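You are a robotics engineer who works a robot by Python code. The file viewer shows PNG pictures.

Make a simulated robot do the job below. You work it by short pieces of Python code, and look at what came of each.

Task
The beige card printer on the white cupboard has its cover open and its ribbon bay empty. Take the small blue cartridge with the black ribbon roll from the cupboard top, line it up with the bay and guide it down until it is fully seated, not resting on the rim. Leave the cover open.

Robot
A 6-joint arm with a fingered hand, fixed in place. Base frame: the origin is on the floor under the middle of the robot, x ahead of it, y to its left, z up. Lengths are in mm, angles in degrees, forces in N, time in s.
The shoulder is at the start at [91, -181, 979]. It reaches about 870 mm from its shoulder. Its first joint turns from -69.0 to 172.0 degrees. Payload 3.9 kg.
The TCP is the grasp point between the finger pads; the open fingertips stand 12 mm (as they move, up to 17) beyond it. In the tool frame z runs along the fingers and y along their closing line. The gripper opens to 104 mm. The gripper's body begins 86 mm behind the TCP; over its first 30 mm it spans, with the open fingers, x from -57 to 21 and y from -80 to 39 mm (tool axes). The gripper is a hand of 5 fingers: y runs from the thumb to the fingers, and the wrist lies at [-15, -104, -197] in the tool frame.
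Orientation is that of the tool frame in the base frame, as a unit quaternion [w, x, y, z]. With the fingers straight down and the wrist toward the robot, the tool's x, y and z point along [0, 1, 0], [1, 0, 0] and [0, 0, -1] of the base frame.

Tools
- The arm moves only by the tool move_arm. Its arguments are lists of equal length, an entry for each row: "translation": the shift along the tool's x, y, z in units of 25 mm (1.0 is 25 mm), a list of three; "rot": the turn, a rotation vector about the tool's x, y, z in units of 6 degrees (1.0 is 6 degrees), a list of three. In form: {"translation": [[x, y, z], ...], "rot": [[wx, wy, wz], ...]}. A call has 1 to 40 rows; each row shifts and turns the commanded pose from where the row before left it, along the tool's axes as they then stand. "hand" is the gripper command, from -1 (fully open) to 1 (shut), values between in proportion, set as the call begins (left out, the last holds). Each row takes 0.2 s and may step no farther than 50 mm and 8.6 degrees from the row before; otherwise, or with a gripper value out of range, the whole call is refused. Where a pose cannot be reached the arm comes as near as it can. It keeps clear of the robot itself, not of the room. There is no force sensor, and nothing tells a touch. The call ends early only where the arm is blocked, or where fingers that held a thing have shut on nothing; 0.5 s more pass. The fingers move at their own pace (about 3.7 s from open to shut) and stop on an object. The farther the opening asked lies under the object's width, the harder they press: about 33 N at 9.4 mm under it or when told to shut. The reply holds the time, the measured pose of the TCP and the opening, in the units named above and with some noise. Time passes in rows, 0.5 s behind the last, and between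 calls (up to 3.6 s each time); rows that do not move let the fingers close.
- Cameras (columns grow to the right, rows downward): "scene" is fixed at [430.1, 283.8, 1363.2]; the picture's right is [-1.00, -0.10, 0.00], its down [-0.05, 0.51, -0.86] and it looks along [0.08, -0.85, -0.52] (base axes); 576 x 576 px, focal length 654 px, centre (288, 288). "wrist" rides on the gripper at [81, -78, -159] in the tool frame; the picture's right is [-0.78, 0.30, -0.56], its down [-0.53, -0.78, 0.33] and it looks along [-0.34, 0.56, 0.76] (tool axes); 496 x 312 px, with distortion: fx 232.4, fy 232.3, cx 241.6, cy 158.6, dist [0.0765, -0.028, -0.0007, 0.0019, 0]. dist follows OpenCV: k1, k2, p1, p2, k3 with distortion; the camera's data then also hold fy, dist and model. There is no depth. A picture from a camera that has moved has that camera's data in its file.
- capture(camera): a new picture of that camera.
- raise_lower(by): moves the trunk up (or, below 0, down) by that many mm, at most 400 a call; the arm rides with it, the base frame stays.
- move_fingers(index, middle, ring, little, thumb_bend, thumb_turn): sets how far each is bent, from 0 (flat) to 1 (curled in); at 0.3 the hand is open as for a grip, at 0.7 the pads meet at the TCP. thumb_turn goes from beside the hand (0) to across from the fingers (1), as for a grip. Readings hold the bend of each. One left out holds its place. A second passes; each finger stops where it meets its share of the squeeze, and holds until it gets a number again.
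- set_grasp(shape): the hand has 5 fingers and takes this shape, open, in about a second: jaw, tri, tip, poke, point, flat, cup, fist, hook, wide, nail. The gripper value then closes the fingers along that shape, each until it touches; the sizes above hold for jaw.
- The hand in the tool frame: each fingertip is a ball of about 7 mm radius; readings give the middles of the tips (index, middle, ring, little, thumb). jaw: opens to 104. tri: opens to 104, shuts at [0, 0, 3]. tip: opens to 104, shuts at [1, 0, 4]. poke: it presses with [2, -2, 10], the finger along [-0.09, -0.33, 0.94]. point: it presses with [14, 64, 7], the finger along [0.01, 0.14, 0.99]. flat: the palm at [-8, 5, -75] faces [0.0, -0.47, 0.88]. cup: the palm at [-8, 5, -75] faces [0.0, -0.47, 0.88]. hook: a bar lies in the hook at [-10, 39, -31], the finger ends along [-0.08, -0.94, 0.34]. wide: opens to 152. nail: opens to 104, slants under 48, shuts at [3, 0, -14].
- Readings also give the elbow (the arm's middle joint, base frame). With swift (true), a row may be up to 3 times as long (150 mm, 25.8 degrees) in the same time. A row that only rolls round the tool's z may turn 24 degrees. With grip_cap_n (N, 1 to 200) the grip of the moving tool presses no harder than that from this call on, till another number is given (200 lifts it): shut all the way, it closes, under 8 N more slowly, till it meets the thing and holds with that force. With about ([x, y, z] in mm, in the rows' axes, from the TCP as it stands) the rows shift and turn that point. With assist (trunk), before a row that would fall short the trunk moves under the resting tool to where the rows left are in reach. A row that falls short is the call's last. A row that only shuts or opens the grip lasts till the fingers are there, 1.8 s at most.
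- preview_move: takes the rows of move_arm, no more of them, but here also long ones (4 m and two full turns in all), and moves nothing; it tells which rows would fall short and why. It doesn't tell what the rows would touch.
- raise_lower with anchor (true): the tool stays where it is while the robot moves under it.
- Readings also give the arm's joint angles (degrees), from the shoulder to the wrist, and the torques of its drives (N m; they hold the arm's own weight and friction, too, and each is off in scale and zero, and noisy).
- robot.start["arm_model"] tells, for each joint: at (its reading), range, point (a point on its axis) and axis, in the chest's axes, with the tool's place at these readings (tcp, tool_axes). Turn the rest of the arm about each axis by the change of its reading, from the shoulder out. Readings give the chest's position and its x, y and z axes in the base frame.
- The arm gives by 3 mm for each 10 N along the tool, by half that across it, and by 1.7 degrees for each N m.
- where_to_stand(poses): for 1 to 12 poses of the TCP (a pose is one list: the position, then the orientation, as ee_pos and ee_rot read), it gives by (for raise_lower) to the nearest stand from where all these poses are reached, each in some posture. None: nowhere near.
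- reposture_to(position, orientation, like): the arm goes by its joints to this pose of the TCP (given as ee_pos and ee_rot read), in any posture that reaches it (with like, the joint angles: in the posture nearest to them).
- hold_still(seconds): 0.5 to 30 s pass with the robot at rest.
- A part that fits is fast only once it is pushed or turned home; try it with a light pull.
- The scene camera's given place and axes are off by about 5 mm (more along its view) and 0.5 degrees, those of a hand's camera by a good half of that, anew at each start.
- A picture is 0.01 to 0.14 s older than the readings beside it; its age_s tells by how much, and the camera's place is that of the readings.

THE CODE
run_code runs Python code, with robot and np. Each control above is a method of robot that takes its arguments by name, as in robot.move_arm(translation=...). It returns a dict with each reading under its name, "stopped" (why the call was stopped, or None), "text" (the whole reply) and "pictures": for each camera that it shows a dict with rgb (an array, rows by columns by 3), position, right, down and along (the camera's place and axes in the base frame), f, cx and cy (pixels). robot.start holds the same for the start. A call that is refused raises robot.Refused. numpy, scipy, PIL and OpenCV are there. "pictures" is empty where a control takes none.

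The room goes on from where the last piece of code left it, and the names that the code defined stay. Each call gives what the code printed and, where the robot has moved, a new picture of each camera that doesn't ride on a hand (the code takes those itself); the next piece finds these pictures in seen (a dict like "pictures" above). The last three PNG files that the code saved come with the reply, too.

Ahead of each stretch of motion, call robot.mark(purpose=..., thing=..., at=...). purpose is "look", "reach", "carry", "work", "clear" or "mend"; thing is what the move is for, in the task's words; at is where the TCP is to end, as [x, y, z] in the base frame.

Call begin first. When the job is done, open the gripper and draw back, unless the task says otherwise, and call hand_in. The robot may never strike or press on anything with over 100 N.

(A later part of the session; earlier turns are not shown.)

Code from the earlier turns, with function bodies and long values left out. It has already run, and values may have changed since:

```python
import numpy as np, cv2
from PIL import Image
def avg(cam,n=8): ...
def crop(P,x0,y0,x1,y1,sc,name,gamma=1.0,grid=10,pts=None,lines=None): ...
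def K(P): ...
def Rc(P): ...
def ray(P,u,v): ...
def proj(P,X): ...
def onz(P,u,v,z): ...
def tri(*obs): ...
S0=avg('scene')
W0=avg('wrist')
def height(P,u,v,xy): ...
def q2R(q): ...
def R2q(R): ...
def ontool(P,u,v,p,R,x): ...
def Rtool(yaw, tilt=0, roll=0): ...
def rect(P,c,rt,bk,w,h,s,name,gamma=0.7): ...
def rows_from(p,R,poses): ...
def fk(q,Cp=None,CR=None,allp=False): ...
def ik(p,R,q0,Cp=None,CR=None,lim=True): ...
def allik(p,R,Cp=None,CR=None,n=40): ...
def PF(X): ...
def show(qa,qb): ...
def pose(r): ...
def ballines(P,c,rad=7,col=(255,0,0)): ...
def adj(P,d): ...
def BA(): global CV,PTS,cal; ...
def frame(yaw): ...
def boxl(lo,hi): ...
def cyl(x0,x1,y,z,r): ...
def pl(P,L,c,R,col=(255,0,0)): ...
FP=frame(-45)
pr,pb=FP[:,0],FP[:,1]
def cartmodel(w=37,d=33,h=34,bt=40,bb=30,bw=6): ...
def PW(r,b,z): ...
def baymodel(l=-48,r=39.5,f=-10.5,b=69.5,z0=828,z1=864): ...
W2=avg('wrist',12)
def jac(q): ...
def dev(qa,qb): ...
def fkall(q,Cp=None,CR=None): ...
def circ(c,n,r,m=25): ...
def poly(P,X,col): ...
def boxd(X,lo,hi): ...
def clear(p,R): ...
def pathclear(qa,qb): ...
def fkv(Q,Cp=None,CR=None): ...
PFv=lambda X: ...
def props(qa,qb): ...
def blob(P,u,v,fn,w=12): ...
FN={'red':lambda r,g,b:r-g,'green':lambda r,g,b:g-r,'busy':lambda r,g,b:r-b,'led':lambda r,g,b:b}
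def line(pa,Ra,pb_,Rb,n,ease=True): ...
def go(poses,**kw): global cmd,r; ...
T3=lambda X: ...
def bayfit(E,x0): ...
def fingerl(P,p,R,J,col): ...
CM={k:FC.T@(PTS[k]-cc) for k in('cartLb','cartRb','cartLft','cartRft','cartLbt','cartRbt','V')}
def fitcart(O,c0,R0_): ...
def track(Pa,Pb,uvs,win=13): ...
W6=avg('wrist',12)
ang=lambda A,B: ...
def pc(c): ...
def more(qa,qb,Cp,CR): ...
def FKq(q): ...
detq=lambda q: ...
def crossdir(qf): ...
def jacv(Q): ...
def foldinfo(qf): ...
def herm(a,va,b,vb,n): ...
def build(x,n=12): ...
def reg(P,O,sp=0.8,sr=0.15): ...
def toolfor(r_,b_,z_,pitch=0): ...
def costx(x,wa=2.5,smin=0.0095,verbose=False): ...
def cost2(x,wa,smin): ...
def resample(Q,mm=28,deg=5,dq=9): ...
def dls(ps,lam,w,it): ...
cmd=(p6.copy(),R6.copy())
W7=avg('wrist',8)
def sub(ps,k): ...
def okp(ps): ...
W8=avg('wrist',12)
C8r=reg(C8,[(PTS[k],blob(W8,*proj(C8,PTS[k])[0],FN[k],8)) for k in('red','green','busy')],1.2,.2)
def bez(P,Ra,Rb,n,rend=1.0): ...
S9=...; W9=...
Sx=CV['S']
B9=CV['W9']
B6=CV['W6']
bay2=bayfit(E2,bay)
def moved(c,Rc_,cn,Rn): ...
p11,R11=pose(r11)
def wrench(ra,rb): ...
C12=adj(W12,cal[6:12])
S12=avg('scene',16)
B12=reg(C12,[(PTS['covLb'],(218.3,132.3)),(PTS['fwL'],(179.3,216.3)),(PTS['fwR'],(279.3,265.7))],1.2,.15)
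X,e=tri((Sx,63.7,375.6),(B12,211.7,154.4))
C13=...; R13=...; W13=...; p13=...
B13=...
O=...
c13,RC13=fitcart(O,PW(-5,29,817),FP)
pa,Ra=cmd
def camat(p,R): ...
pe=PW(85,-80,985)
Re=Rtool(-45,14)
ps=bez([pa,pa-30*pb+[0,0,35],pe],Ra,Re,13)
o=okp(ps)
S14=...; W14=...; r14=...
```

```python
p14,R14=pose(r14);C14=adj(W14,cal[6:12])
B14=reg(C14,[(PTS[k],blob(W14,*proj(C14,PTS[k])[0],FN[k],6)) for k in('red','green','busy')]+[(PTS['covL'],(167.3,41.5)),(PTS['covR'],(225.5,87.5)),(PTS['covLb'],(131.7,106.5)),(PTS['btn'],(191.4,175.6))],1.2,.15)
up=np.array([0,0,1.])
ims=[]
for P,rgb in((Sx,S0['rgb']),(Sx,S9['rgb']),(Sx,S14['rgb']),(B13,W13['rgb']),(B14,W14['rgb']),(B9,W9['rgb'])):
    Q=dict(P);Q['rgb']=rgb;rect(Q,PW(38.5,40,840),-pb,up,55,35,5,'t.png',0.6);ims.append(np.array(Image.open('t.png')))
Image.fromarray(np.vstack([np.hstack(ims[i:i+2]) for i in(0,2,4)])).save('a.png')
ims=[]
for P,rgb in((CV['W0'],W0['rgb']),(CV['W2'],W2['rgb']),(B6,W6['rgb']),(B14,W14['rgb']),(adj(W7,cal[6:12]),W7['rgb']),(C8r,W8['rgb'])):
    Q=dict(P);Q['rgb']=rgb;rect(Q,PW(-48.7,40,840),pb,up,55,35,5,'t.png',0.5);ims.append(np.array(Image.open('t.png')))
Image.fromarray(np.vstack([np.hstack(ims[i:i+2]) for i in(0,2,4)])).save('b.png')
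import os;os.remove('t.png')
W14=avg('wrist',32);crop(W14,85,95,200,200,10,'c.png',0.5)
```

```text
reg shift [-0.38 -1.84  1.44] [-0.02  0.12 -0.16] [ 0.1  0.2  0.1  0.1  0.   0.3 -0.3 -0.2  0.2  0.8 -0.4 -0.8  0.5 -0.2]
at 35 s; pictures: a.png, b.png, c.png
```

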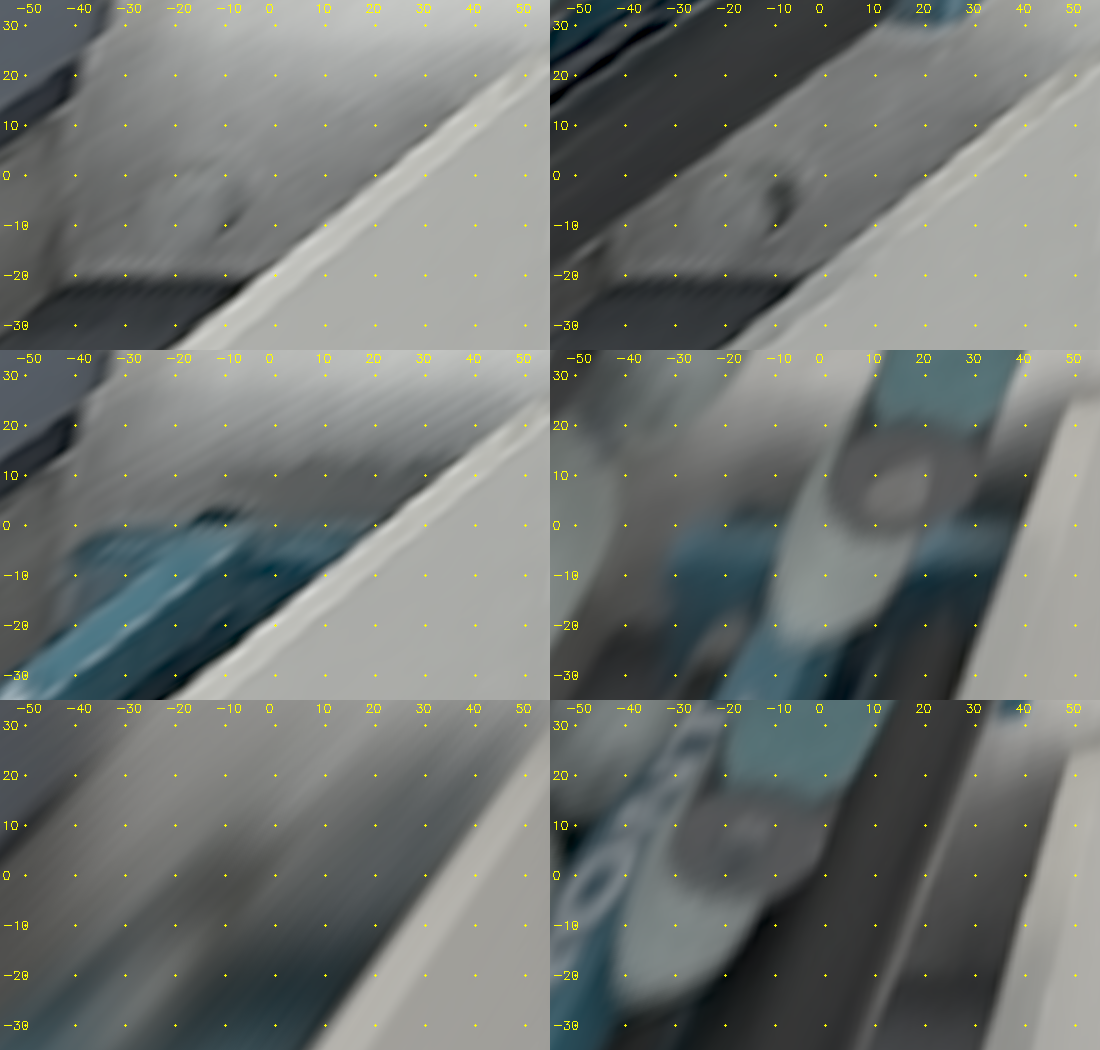

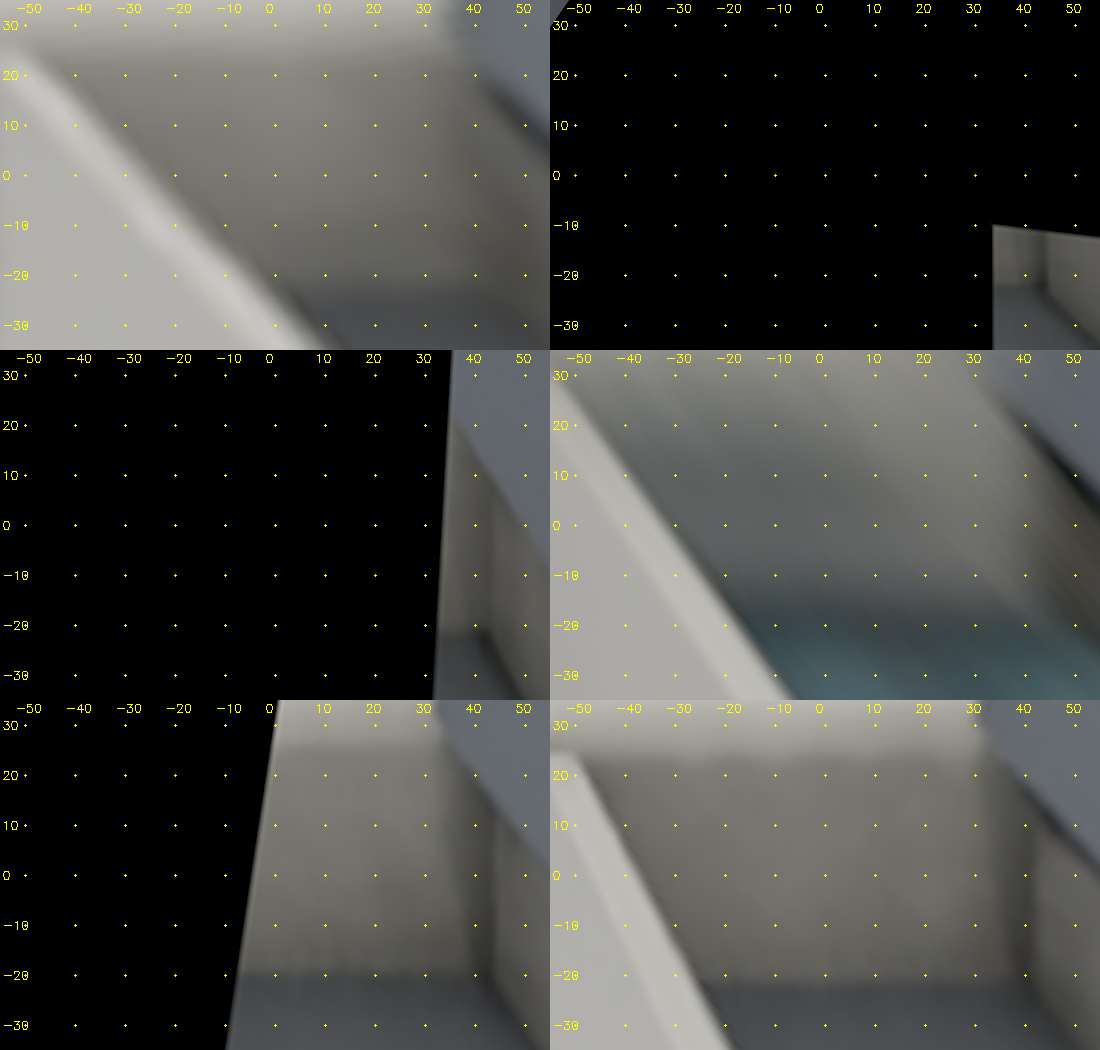

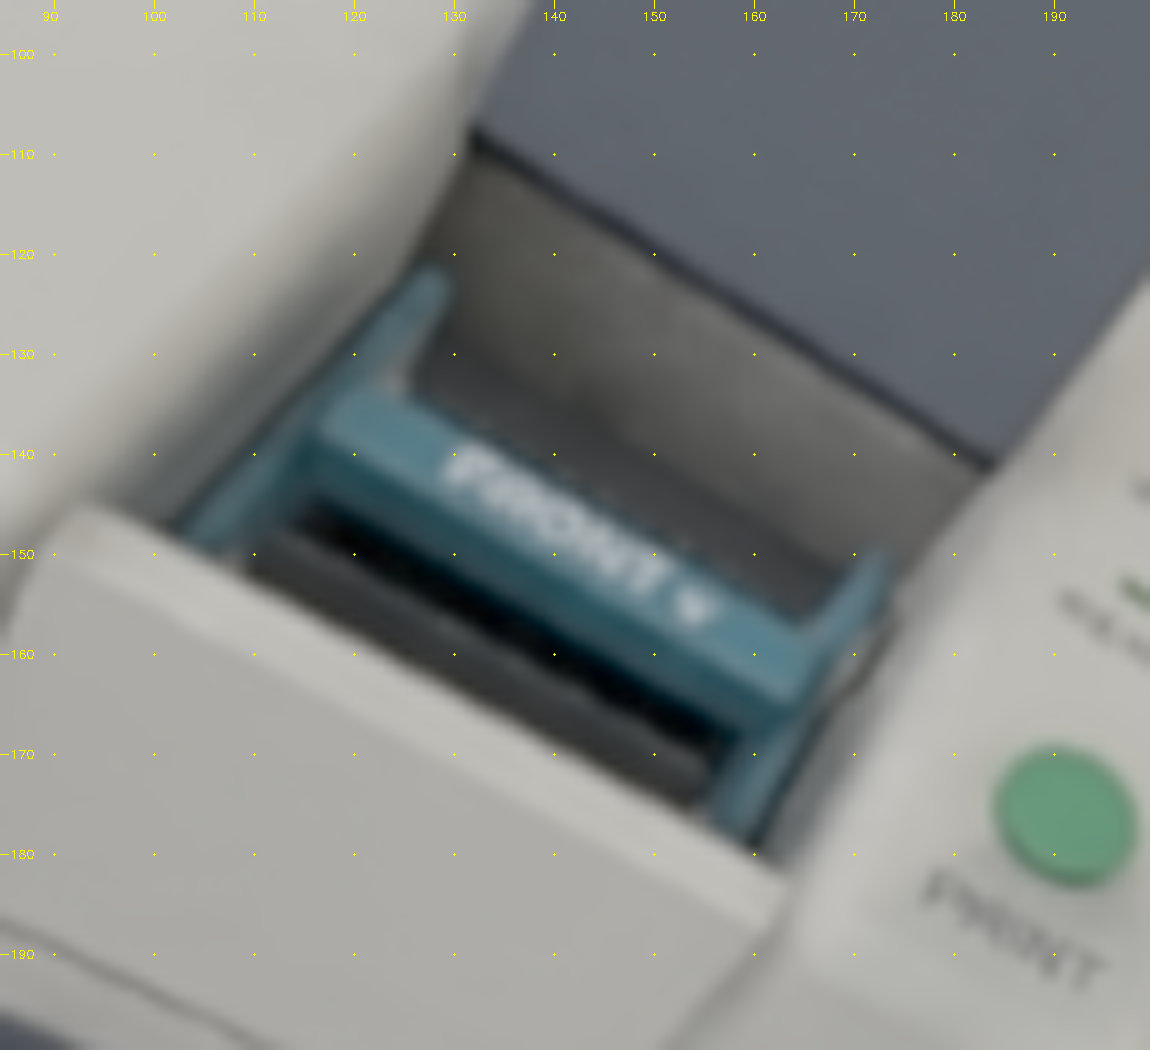

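```python
Rp=Rtool(-45.2,12);tipm=np.array([0,58.8,3.6])
barc=PF(p11+R11@np.array([0,2.3,2.5]));print('bar by readings',barc)
biasA=np.array([2.2,-2.0,1.2])
pst=PW(-6,9.5,857.2)-Rp@tipm
pa,Ra=cmd
ps=bez([pa,pst-biasA+[0,0,105],pst-biasA+[0,0,60],pst-biasA],Ra,Rp,13,0.7)
hopen=np.array([[9.2,59,3,7.5],[-9,58.5,4,7.5],[-9,66,-13,8],[-9,65,-42,9],[9,56,-14,8],[9,47,-38,9],[0,-59,2,8],[2,-60,-20,11],[5,-55,-70,20],[-27,33,-38,10],[-26,8,-35,8],[-42,22,-48,10],[-39,2,-45,8]],float)
OB2=[([-105,-16,731],[-49,185,873]),([37,-16,731],[98,185,876]),([-49,-17,731],[38,-9,866]),([-49,68,872],[38,92,976])]
print([round(min((boxd(PFv(p+biasA+hopen[:,:3]@R.T),*b)-hopen[:,3]).min() for b in OB2)) for p,R in ps])
o=okp(ps);print(o)
if o[0] and min(min((boxd(PFv(p+biasA+hopen[:,:3]@R.T),*b)-hopen[:,3]).min() for b in OB2) for p,R in ps)>4:
    robot.mark(purpose='reach',thing='small blue cartridge',at=pst.tolist())
    r15=go(ps);p15,R15=pose(r15)
    tips15=[p15+R15@np.array(t) for t in r15['fingertips']];print([PF(t) for t in tips15[:2]])
    W15=avg('wrist',12);S15=avg('scene',12)
    crop(W15,170,70,350,250,6,'a.png',0.55)
    crop(S15,10,270,200,440,6,'b.png',0.6)
```

```text
bar by readings [ -6.69  27.15 857.23]
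[85, 78, 72, 66, 59, 54, 51, 46, 35, 22, 13, 11, 6]
(True, 'every row is in reach')
None time: 39.9
ee_pos: [663.4, -267.1, 845.8]
ee_rot: [0.1, 0.92, 0.377, 0.038]
grip_width: 96.2
shape: tri
bend: [0.31, 0.3, 0.95, 0.96, 0.34, 0.97]
fingertips: [[9.1, 59.2, 2.7], [-8.9, 58.3, 4.9], [-24.4, -6.9, -55.3], [-36.8, -8.5, -61.4], [0.0, -58.8, 2.1]]
joint angles: [44.4, -7.4, 0.0, 71.6, -42.0, -75.3, 46.0]
joint torques: [17.77, -0.47, 0.07, 6.38, -1.15, 0.72, 0.04]
elbow: [265.1, -136.9, 907.4]
joints allow a turn about the tool's z of: [60.0, -140.0]
trunk travel left (down, up): [-257.0, 200.0]
chest position: [0.9, -1.7, 1152.4]
chest axes: [[0.9942, 0.0002, -0.1078], [0.0, 1.0, 0.0018], [0.1078, -0.0018, 0.9942]]
err [ 3.19 -3.27 -1.5 ] [-0.42  0.03 -0.27]
[array([-14.69,  11.33, 855.7 ]), array([  3.32,  10.77, 853.46])]
at 41 s; pictures: scene, a.png, b.png
```

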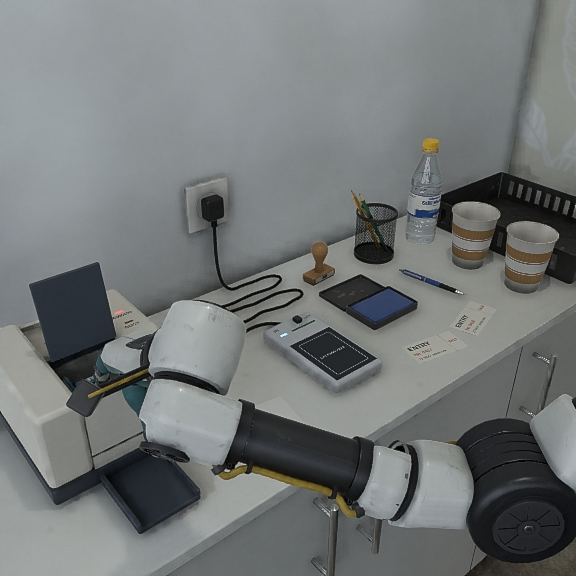

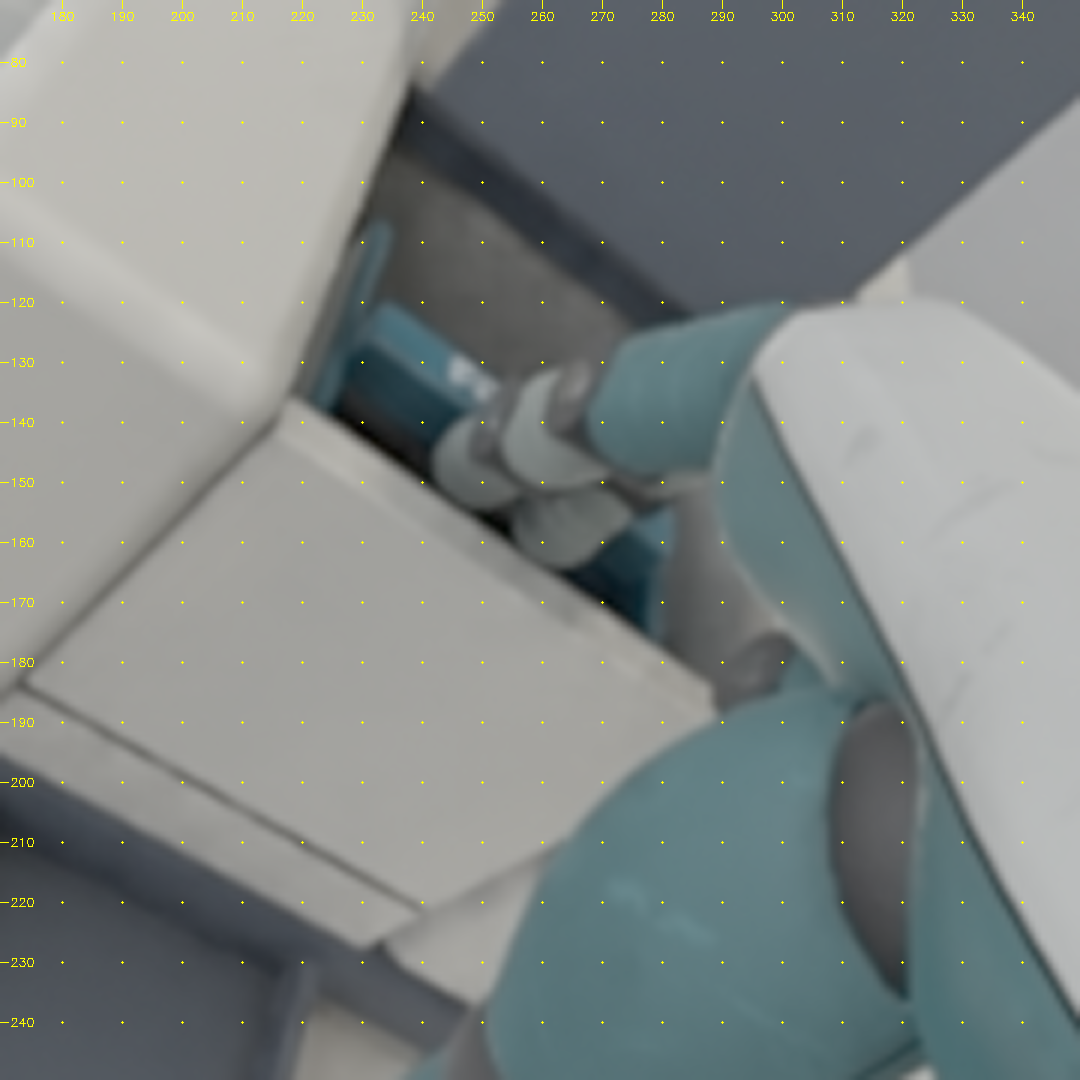

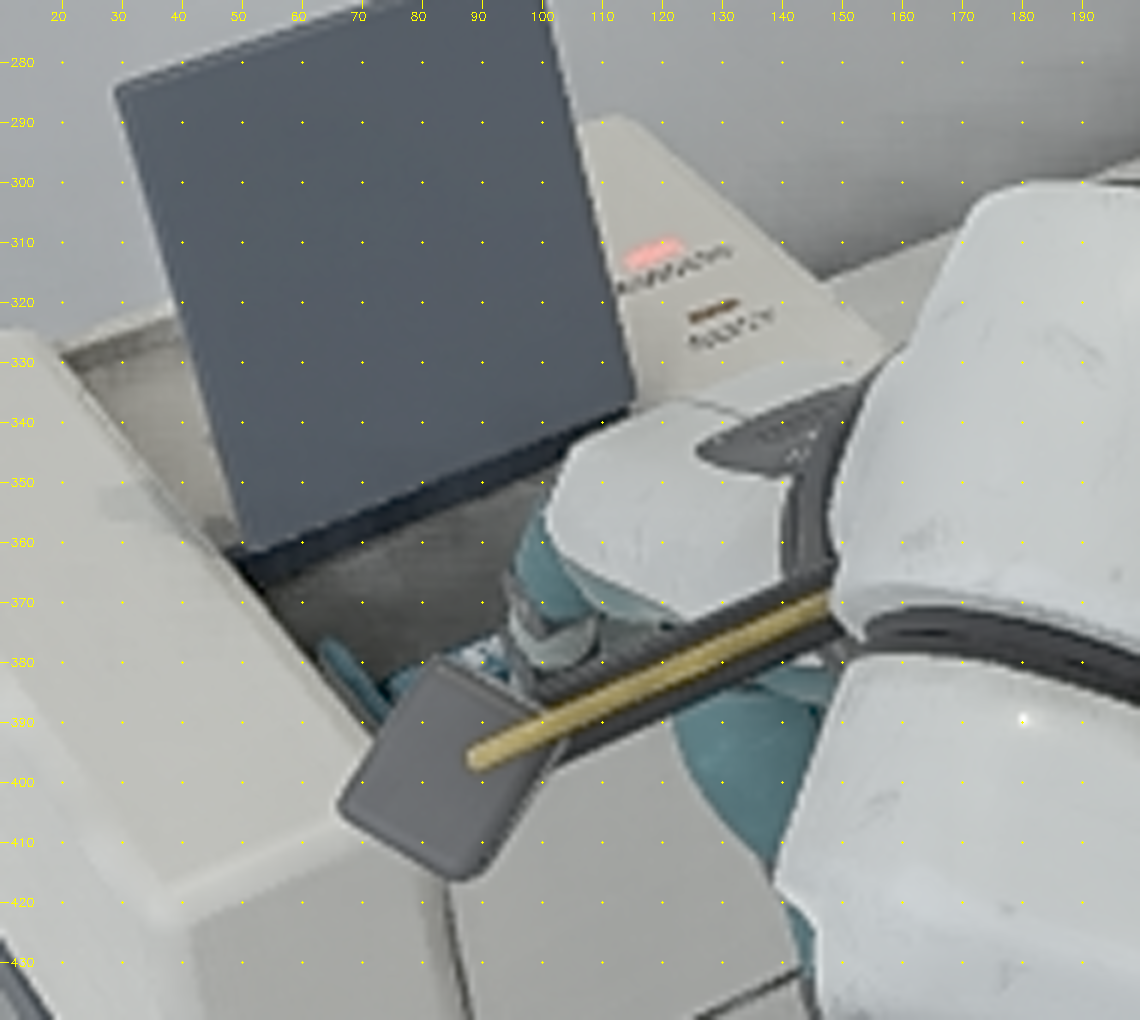

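```python
print('before',track(S14,S15,[(64,377)],7).T)
pa,Ra=cmd
robot.mark(purpose='work',thing='small blue cartridge',at=(p15+10*pb+[0,0,1.5]).tolist())
r16=go([(pa+db*pb+[0,0,dz],Ra) for db,dz in((2,1.2),(5,1.5),(8,1.5),(10,1.5))]);p16,R16=pose(r16)
print([PF(p16+R16@np.array(t)) for t in r16['fingertips'][:2]],wrench(r15,r16))
W16=avg('wrist',12);S16=avg('scene',16)
crop(W16,170,70,350,250,6,'a.png',0.55)
ex=proj(Sx,[c13+RC13@CM['cartLbt']+k*pb for k in(0,4,8,12)]);print(ex)
crop(S16,30,295,150,405,10,'b.png',0.6,pts=ex)
```

```text
before [[0.03]
 [0.1 ]]
None time: 42.0
ee_pos: [669.6, -273.7, 848.7]
ee_rot: [0.099, 0.92, 0.377, 0.039]
grip_width: 96.2
shape: tri
bend: [0.31, 0.3, 0.95, 0.96, 0.34, 0.97]
fingertips: [[9.1, 59.2, 2.7], [-8.9, 58.3, 4.9], [-24.4, -6.9, -55.3], [-36.8, -8.5, -61.4], [0.0, -58.8, 2.1]]
joint angles: [45.6, -6.6, 0.0, 69.9, -41.2, -74.8, 46.3]
joint torques: [17.81, -0.1, 0.1, 6.54, -1.17, 0.7, 0.0]
elbow: [267.4, -145.5, 913.8]
joints allow a turn about the tool's z of: [60.0, -130.0]
trunk travel left (down, up): [-257.0, 200.0]
chest position: [0.9, -1.7, 1152.4]
chest axes: [[0.9942, 0.0002, -0.1079], [0.0, 1.0, 0.0018], [0.1079, -0.0018, 0.9942]]
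err [ 2.32 -2.8  -0.1 ] [-0.27 -0.03 -0.25]
[array([-14.4 ,  20.39, 858.56]), array([  3.61,  19.83, 856.27])] (array([ 0.04,  0.37,  0.16, -0.02, -0.02, -0.04]), array([-0.24,  0.01, -0.23]))
[[ 63.83 376.28]
 [ 62.51 374.7 ]
 [ 61.2  373.13]
 [ 59.9  371.57]]
at 43 s; pictures: scene, a.png, b.png
```

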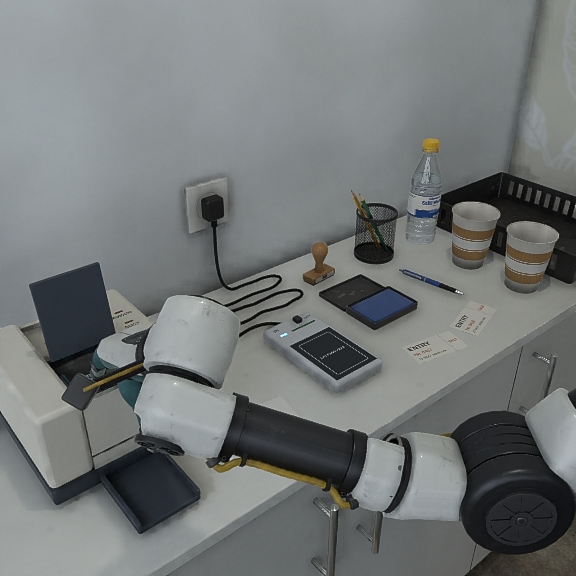

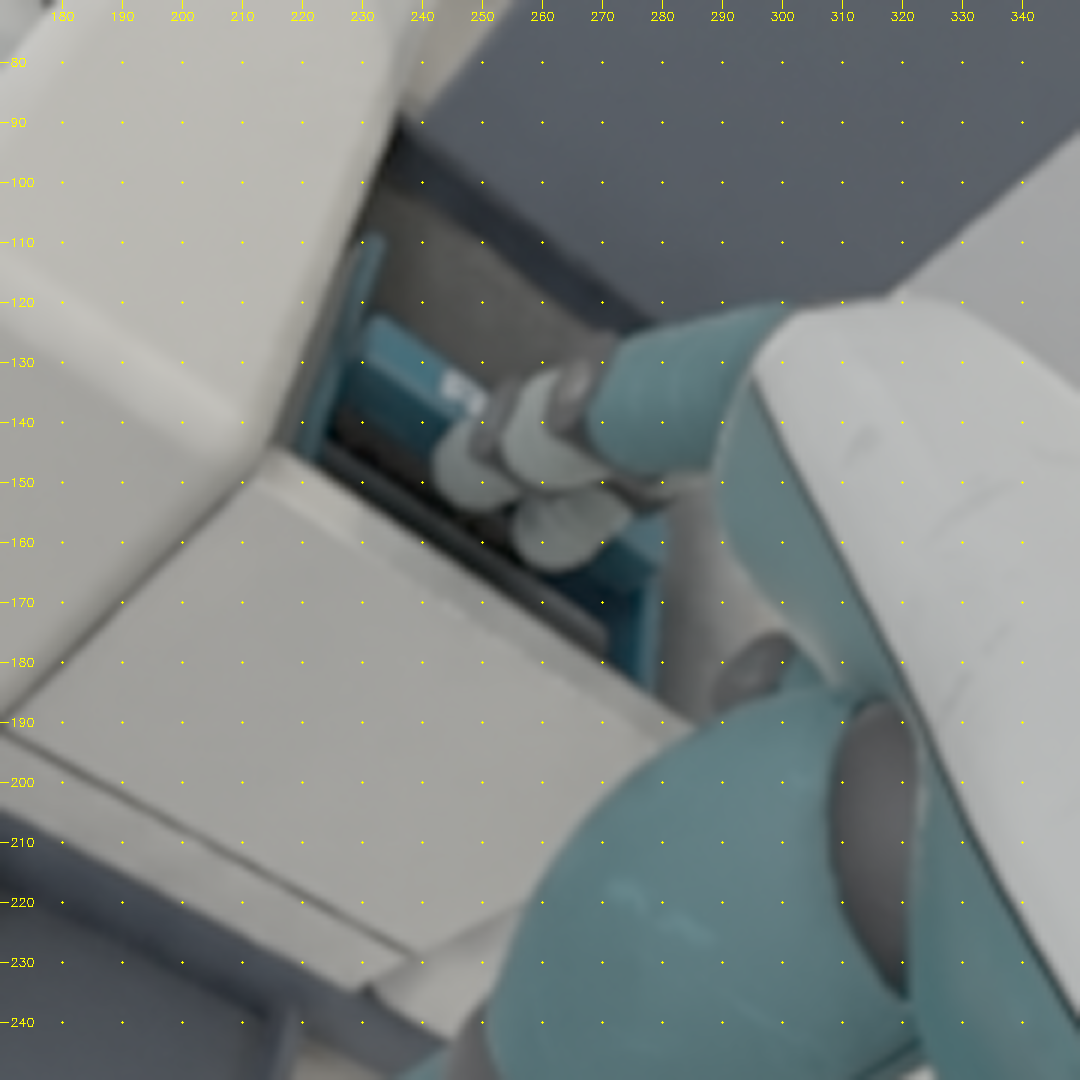

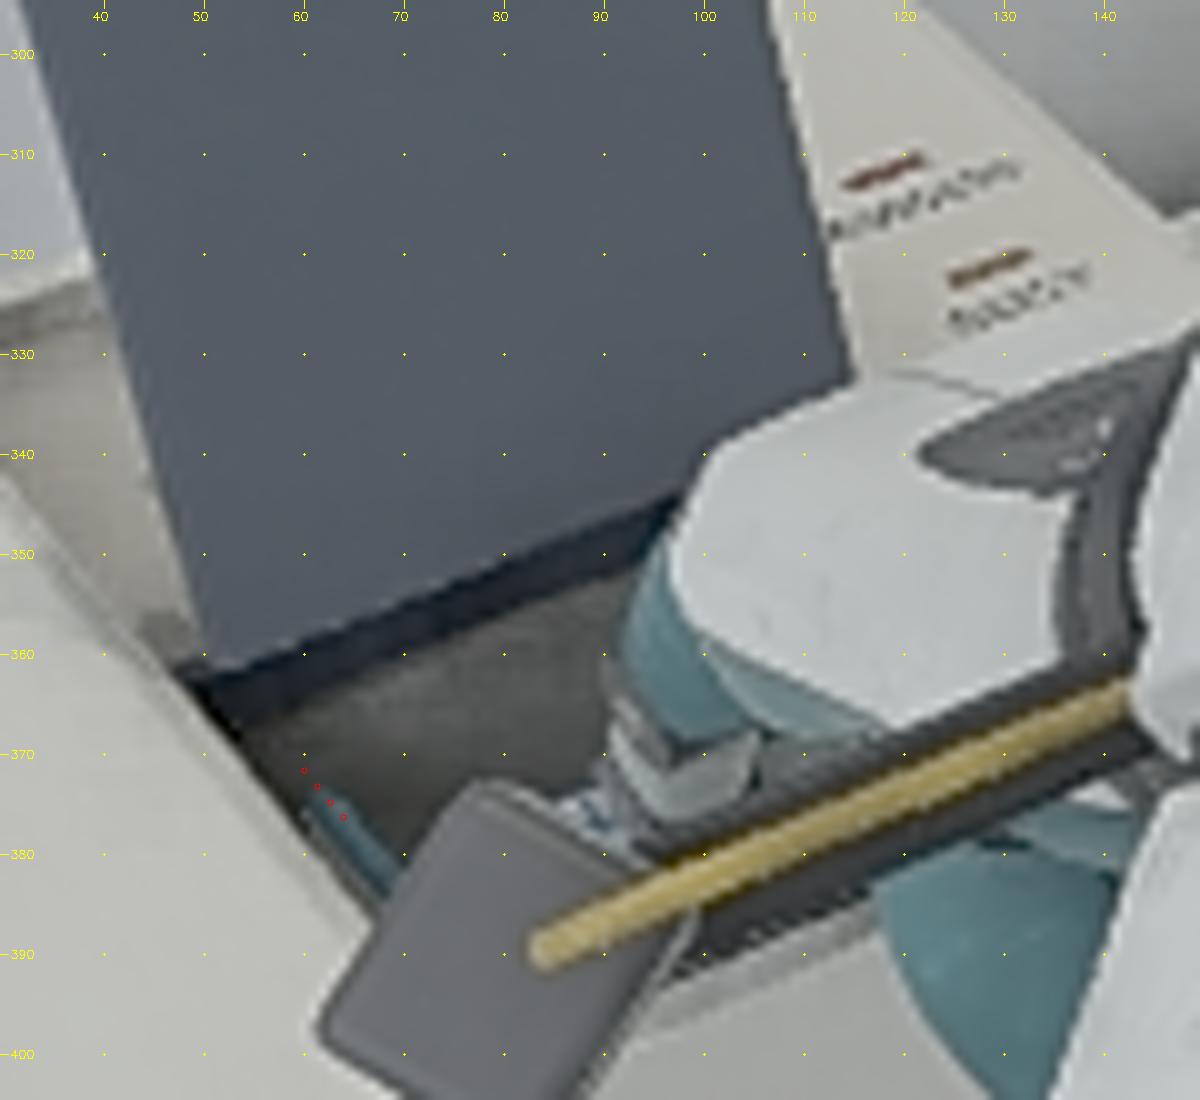

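```python
pa,Ra=cmd
pe=PW(70,-95,985)
ps=[(pa-2.5*pb+[0,0,2],Ra)]+bez([pa-2.5*pb+[0,0,2],pa-10*pb+[0,0,80],pe],Ra,Rtool(-45,14),9)
o=okp(ps);print(o,[round(min((boxd(PFv(p+hopen[:,:3]@R.T),*b)-hopen[:,3]).min() for b in OB2)) for p,R in ps])
if o[0]:
    robot.mark(purpose='clear',thing='card printer',at=pe.tolist())
    r17=go(ps,hand=-1);p17,R17=pose(r17)
    W17=avg('wrist',12);S17=avg('scene',12)
    crop(W17,60,20,320,240,4,'a.png',0.7,grid=0)
    crop(S17,0,250,200,450,6,'b.png',0.7,grid=0)
    print('cart shift px',track(S14,S17,[(90,377),(102,373),(113,369)],11).T)
    print('shift of things',track(S0,S17,[(29,285),(98,262),(157,346),(57,502),(140,531),(464,293),(281,450),(415,348)],13).T)
```

```text
(True, 'every row is in reach') [12, 14, 21, 33, 47, 64, 75, 86, 95, 102]
None time: 47.4
ee_pos: [577.3, -289.9, 984.1]
ee_rot: [0.112, 0.918, 0.378, 0.044]
grip_width: 96.2
shape: tri
bend: [0.31, 0.3, 0.95, 0.96, 0.34, 0.97]
fingertips: [[9.1, 59.2, 2.7], [-8.9, 58.3, 4.9], [-24.4, -6.9, -55.3], [-36.8, -8.5, -61.4], [0.0, -58.8, 2.1]]
joint angles: [46.2, -7.7, 0.0, 100.3, -41.7, -97.1, 25.9]
joint torques: [15.85, -0.18, 0.05, 4.97, -0.86, 0.77, -0.04]
elbow: [271.9, -134.9, 918.0]
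joints allow a turn about the tool's z of: [50.0, -100.0]
trunk travel left (down, up): [-257.0, 200.0]
chest position: [0.5, -1.8, 1152.4]
chest axes: [[0.9942, 0.0002, -0.1075], [0.0, 1.0, 0.0019], [0.1075, -0.0019, 0.9942]]
err [ 1.47 -2.88 -0.9 ] [-0.03  0.28 -0.27]
cart shift px [[-2.23 -2.52 -2.6 ]
 [-2.63 -2.62 -2.64]]
shift of things [[-0.01  0.01  0.   -0.01 -0.01  0.21 -0.01  0.  ]
 [-0.01 -0.03  0.    0.01 -0.01  0.09 -0.05 -0.  ]]
at 48 s; pictures: scene, a.png, b.png
```

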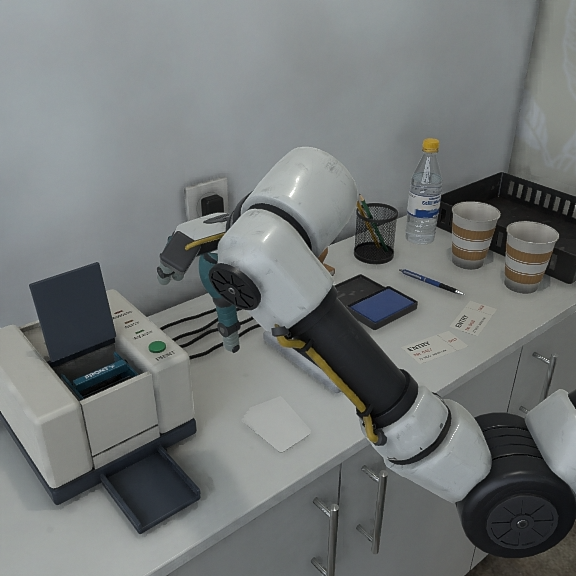

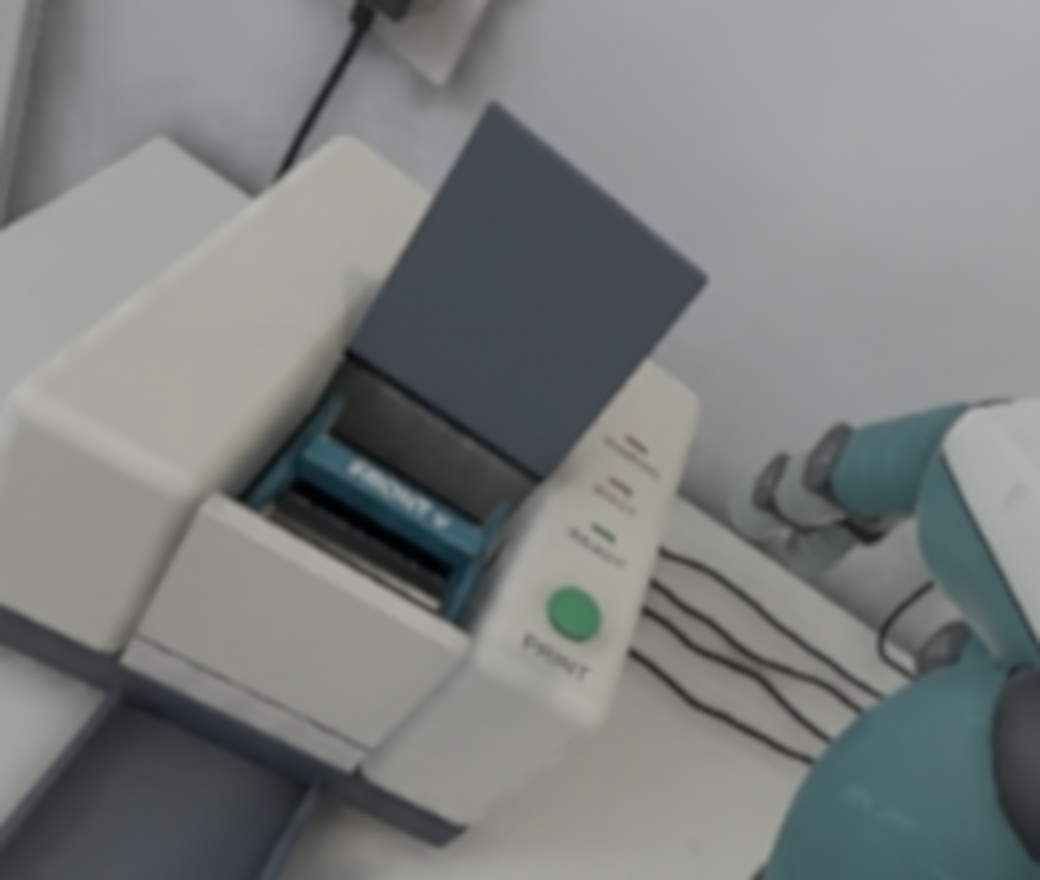

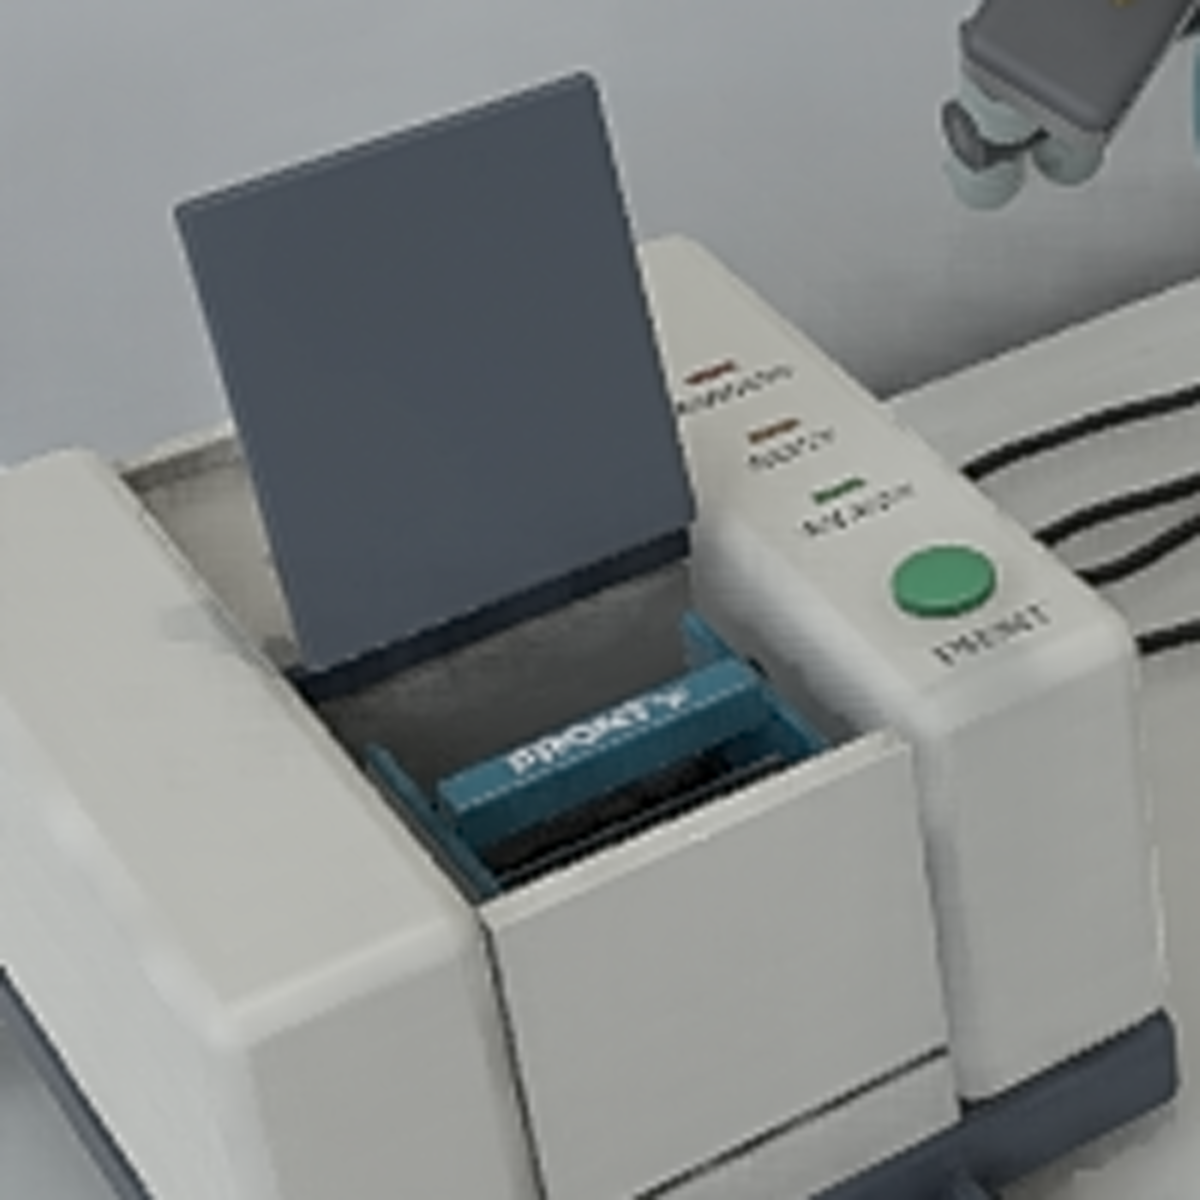

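Request:
hand_in()

```text
Handed in.
```

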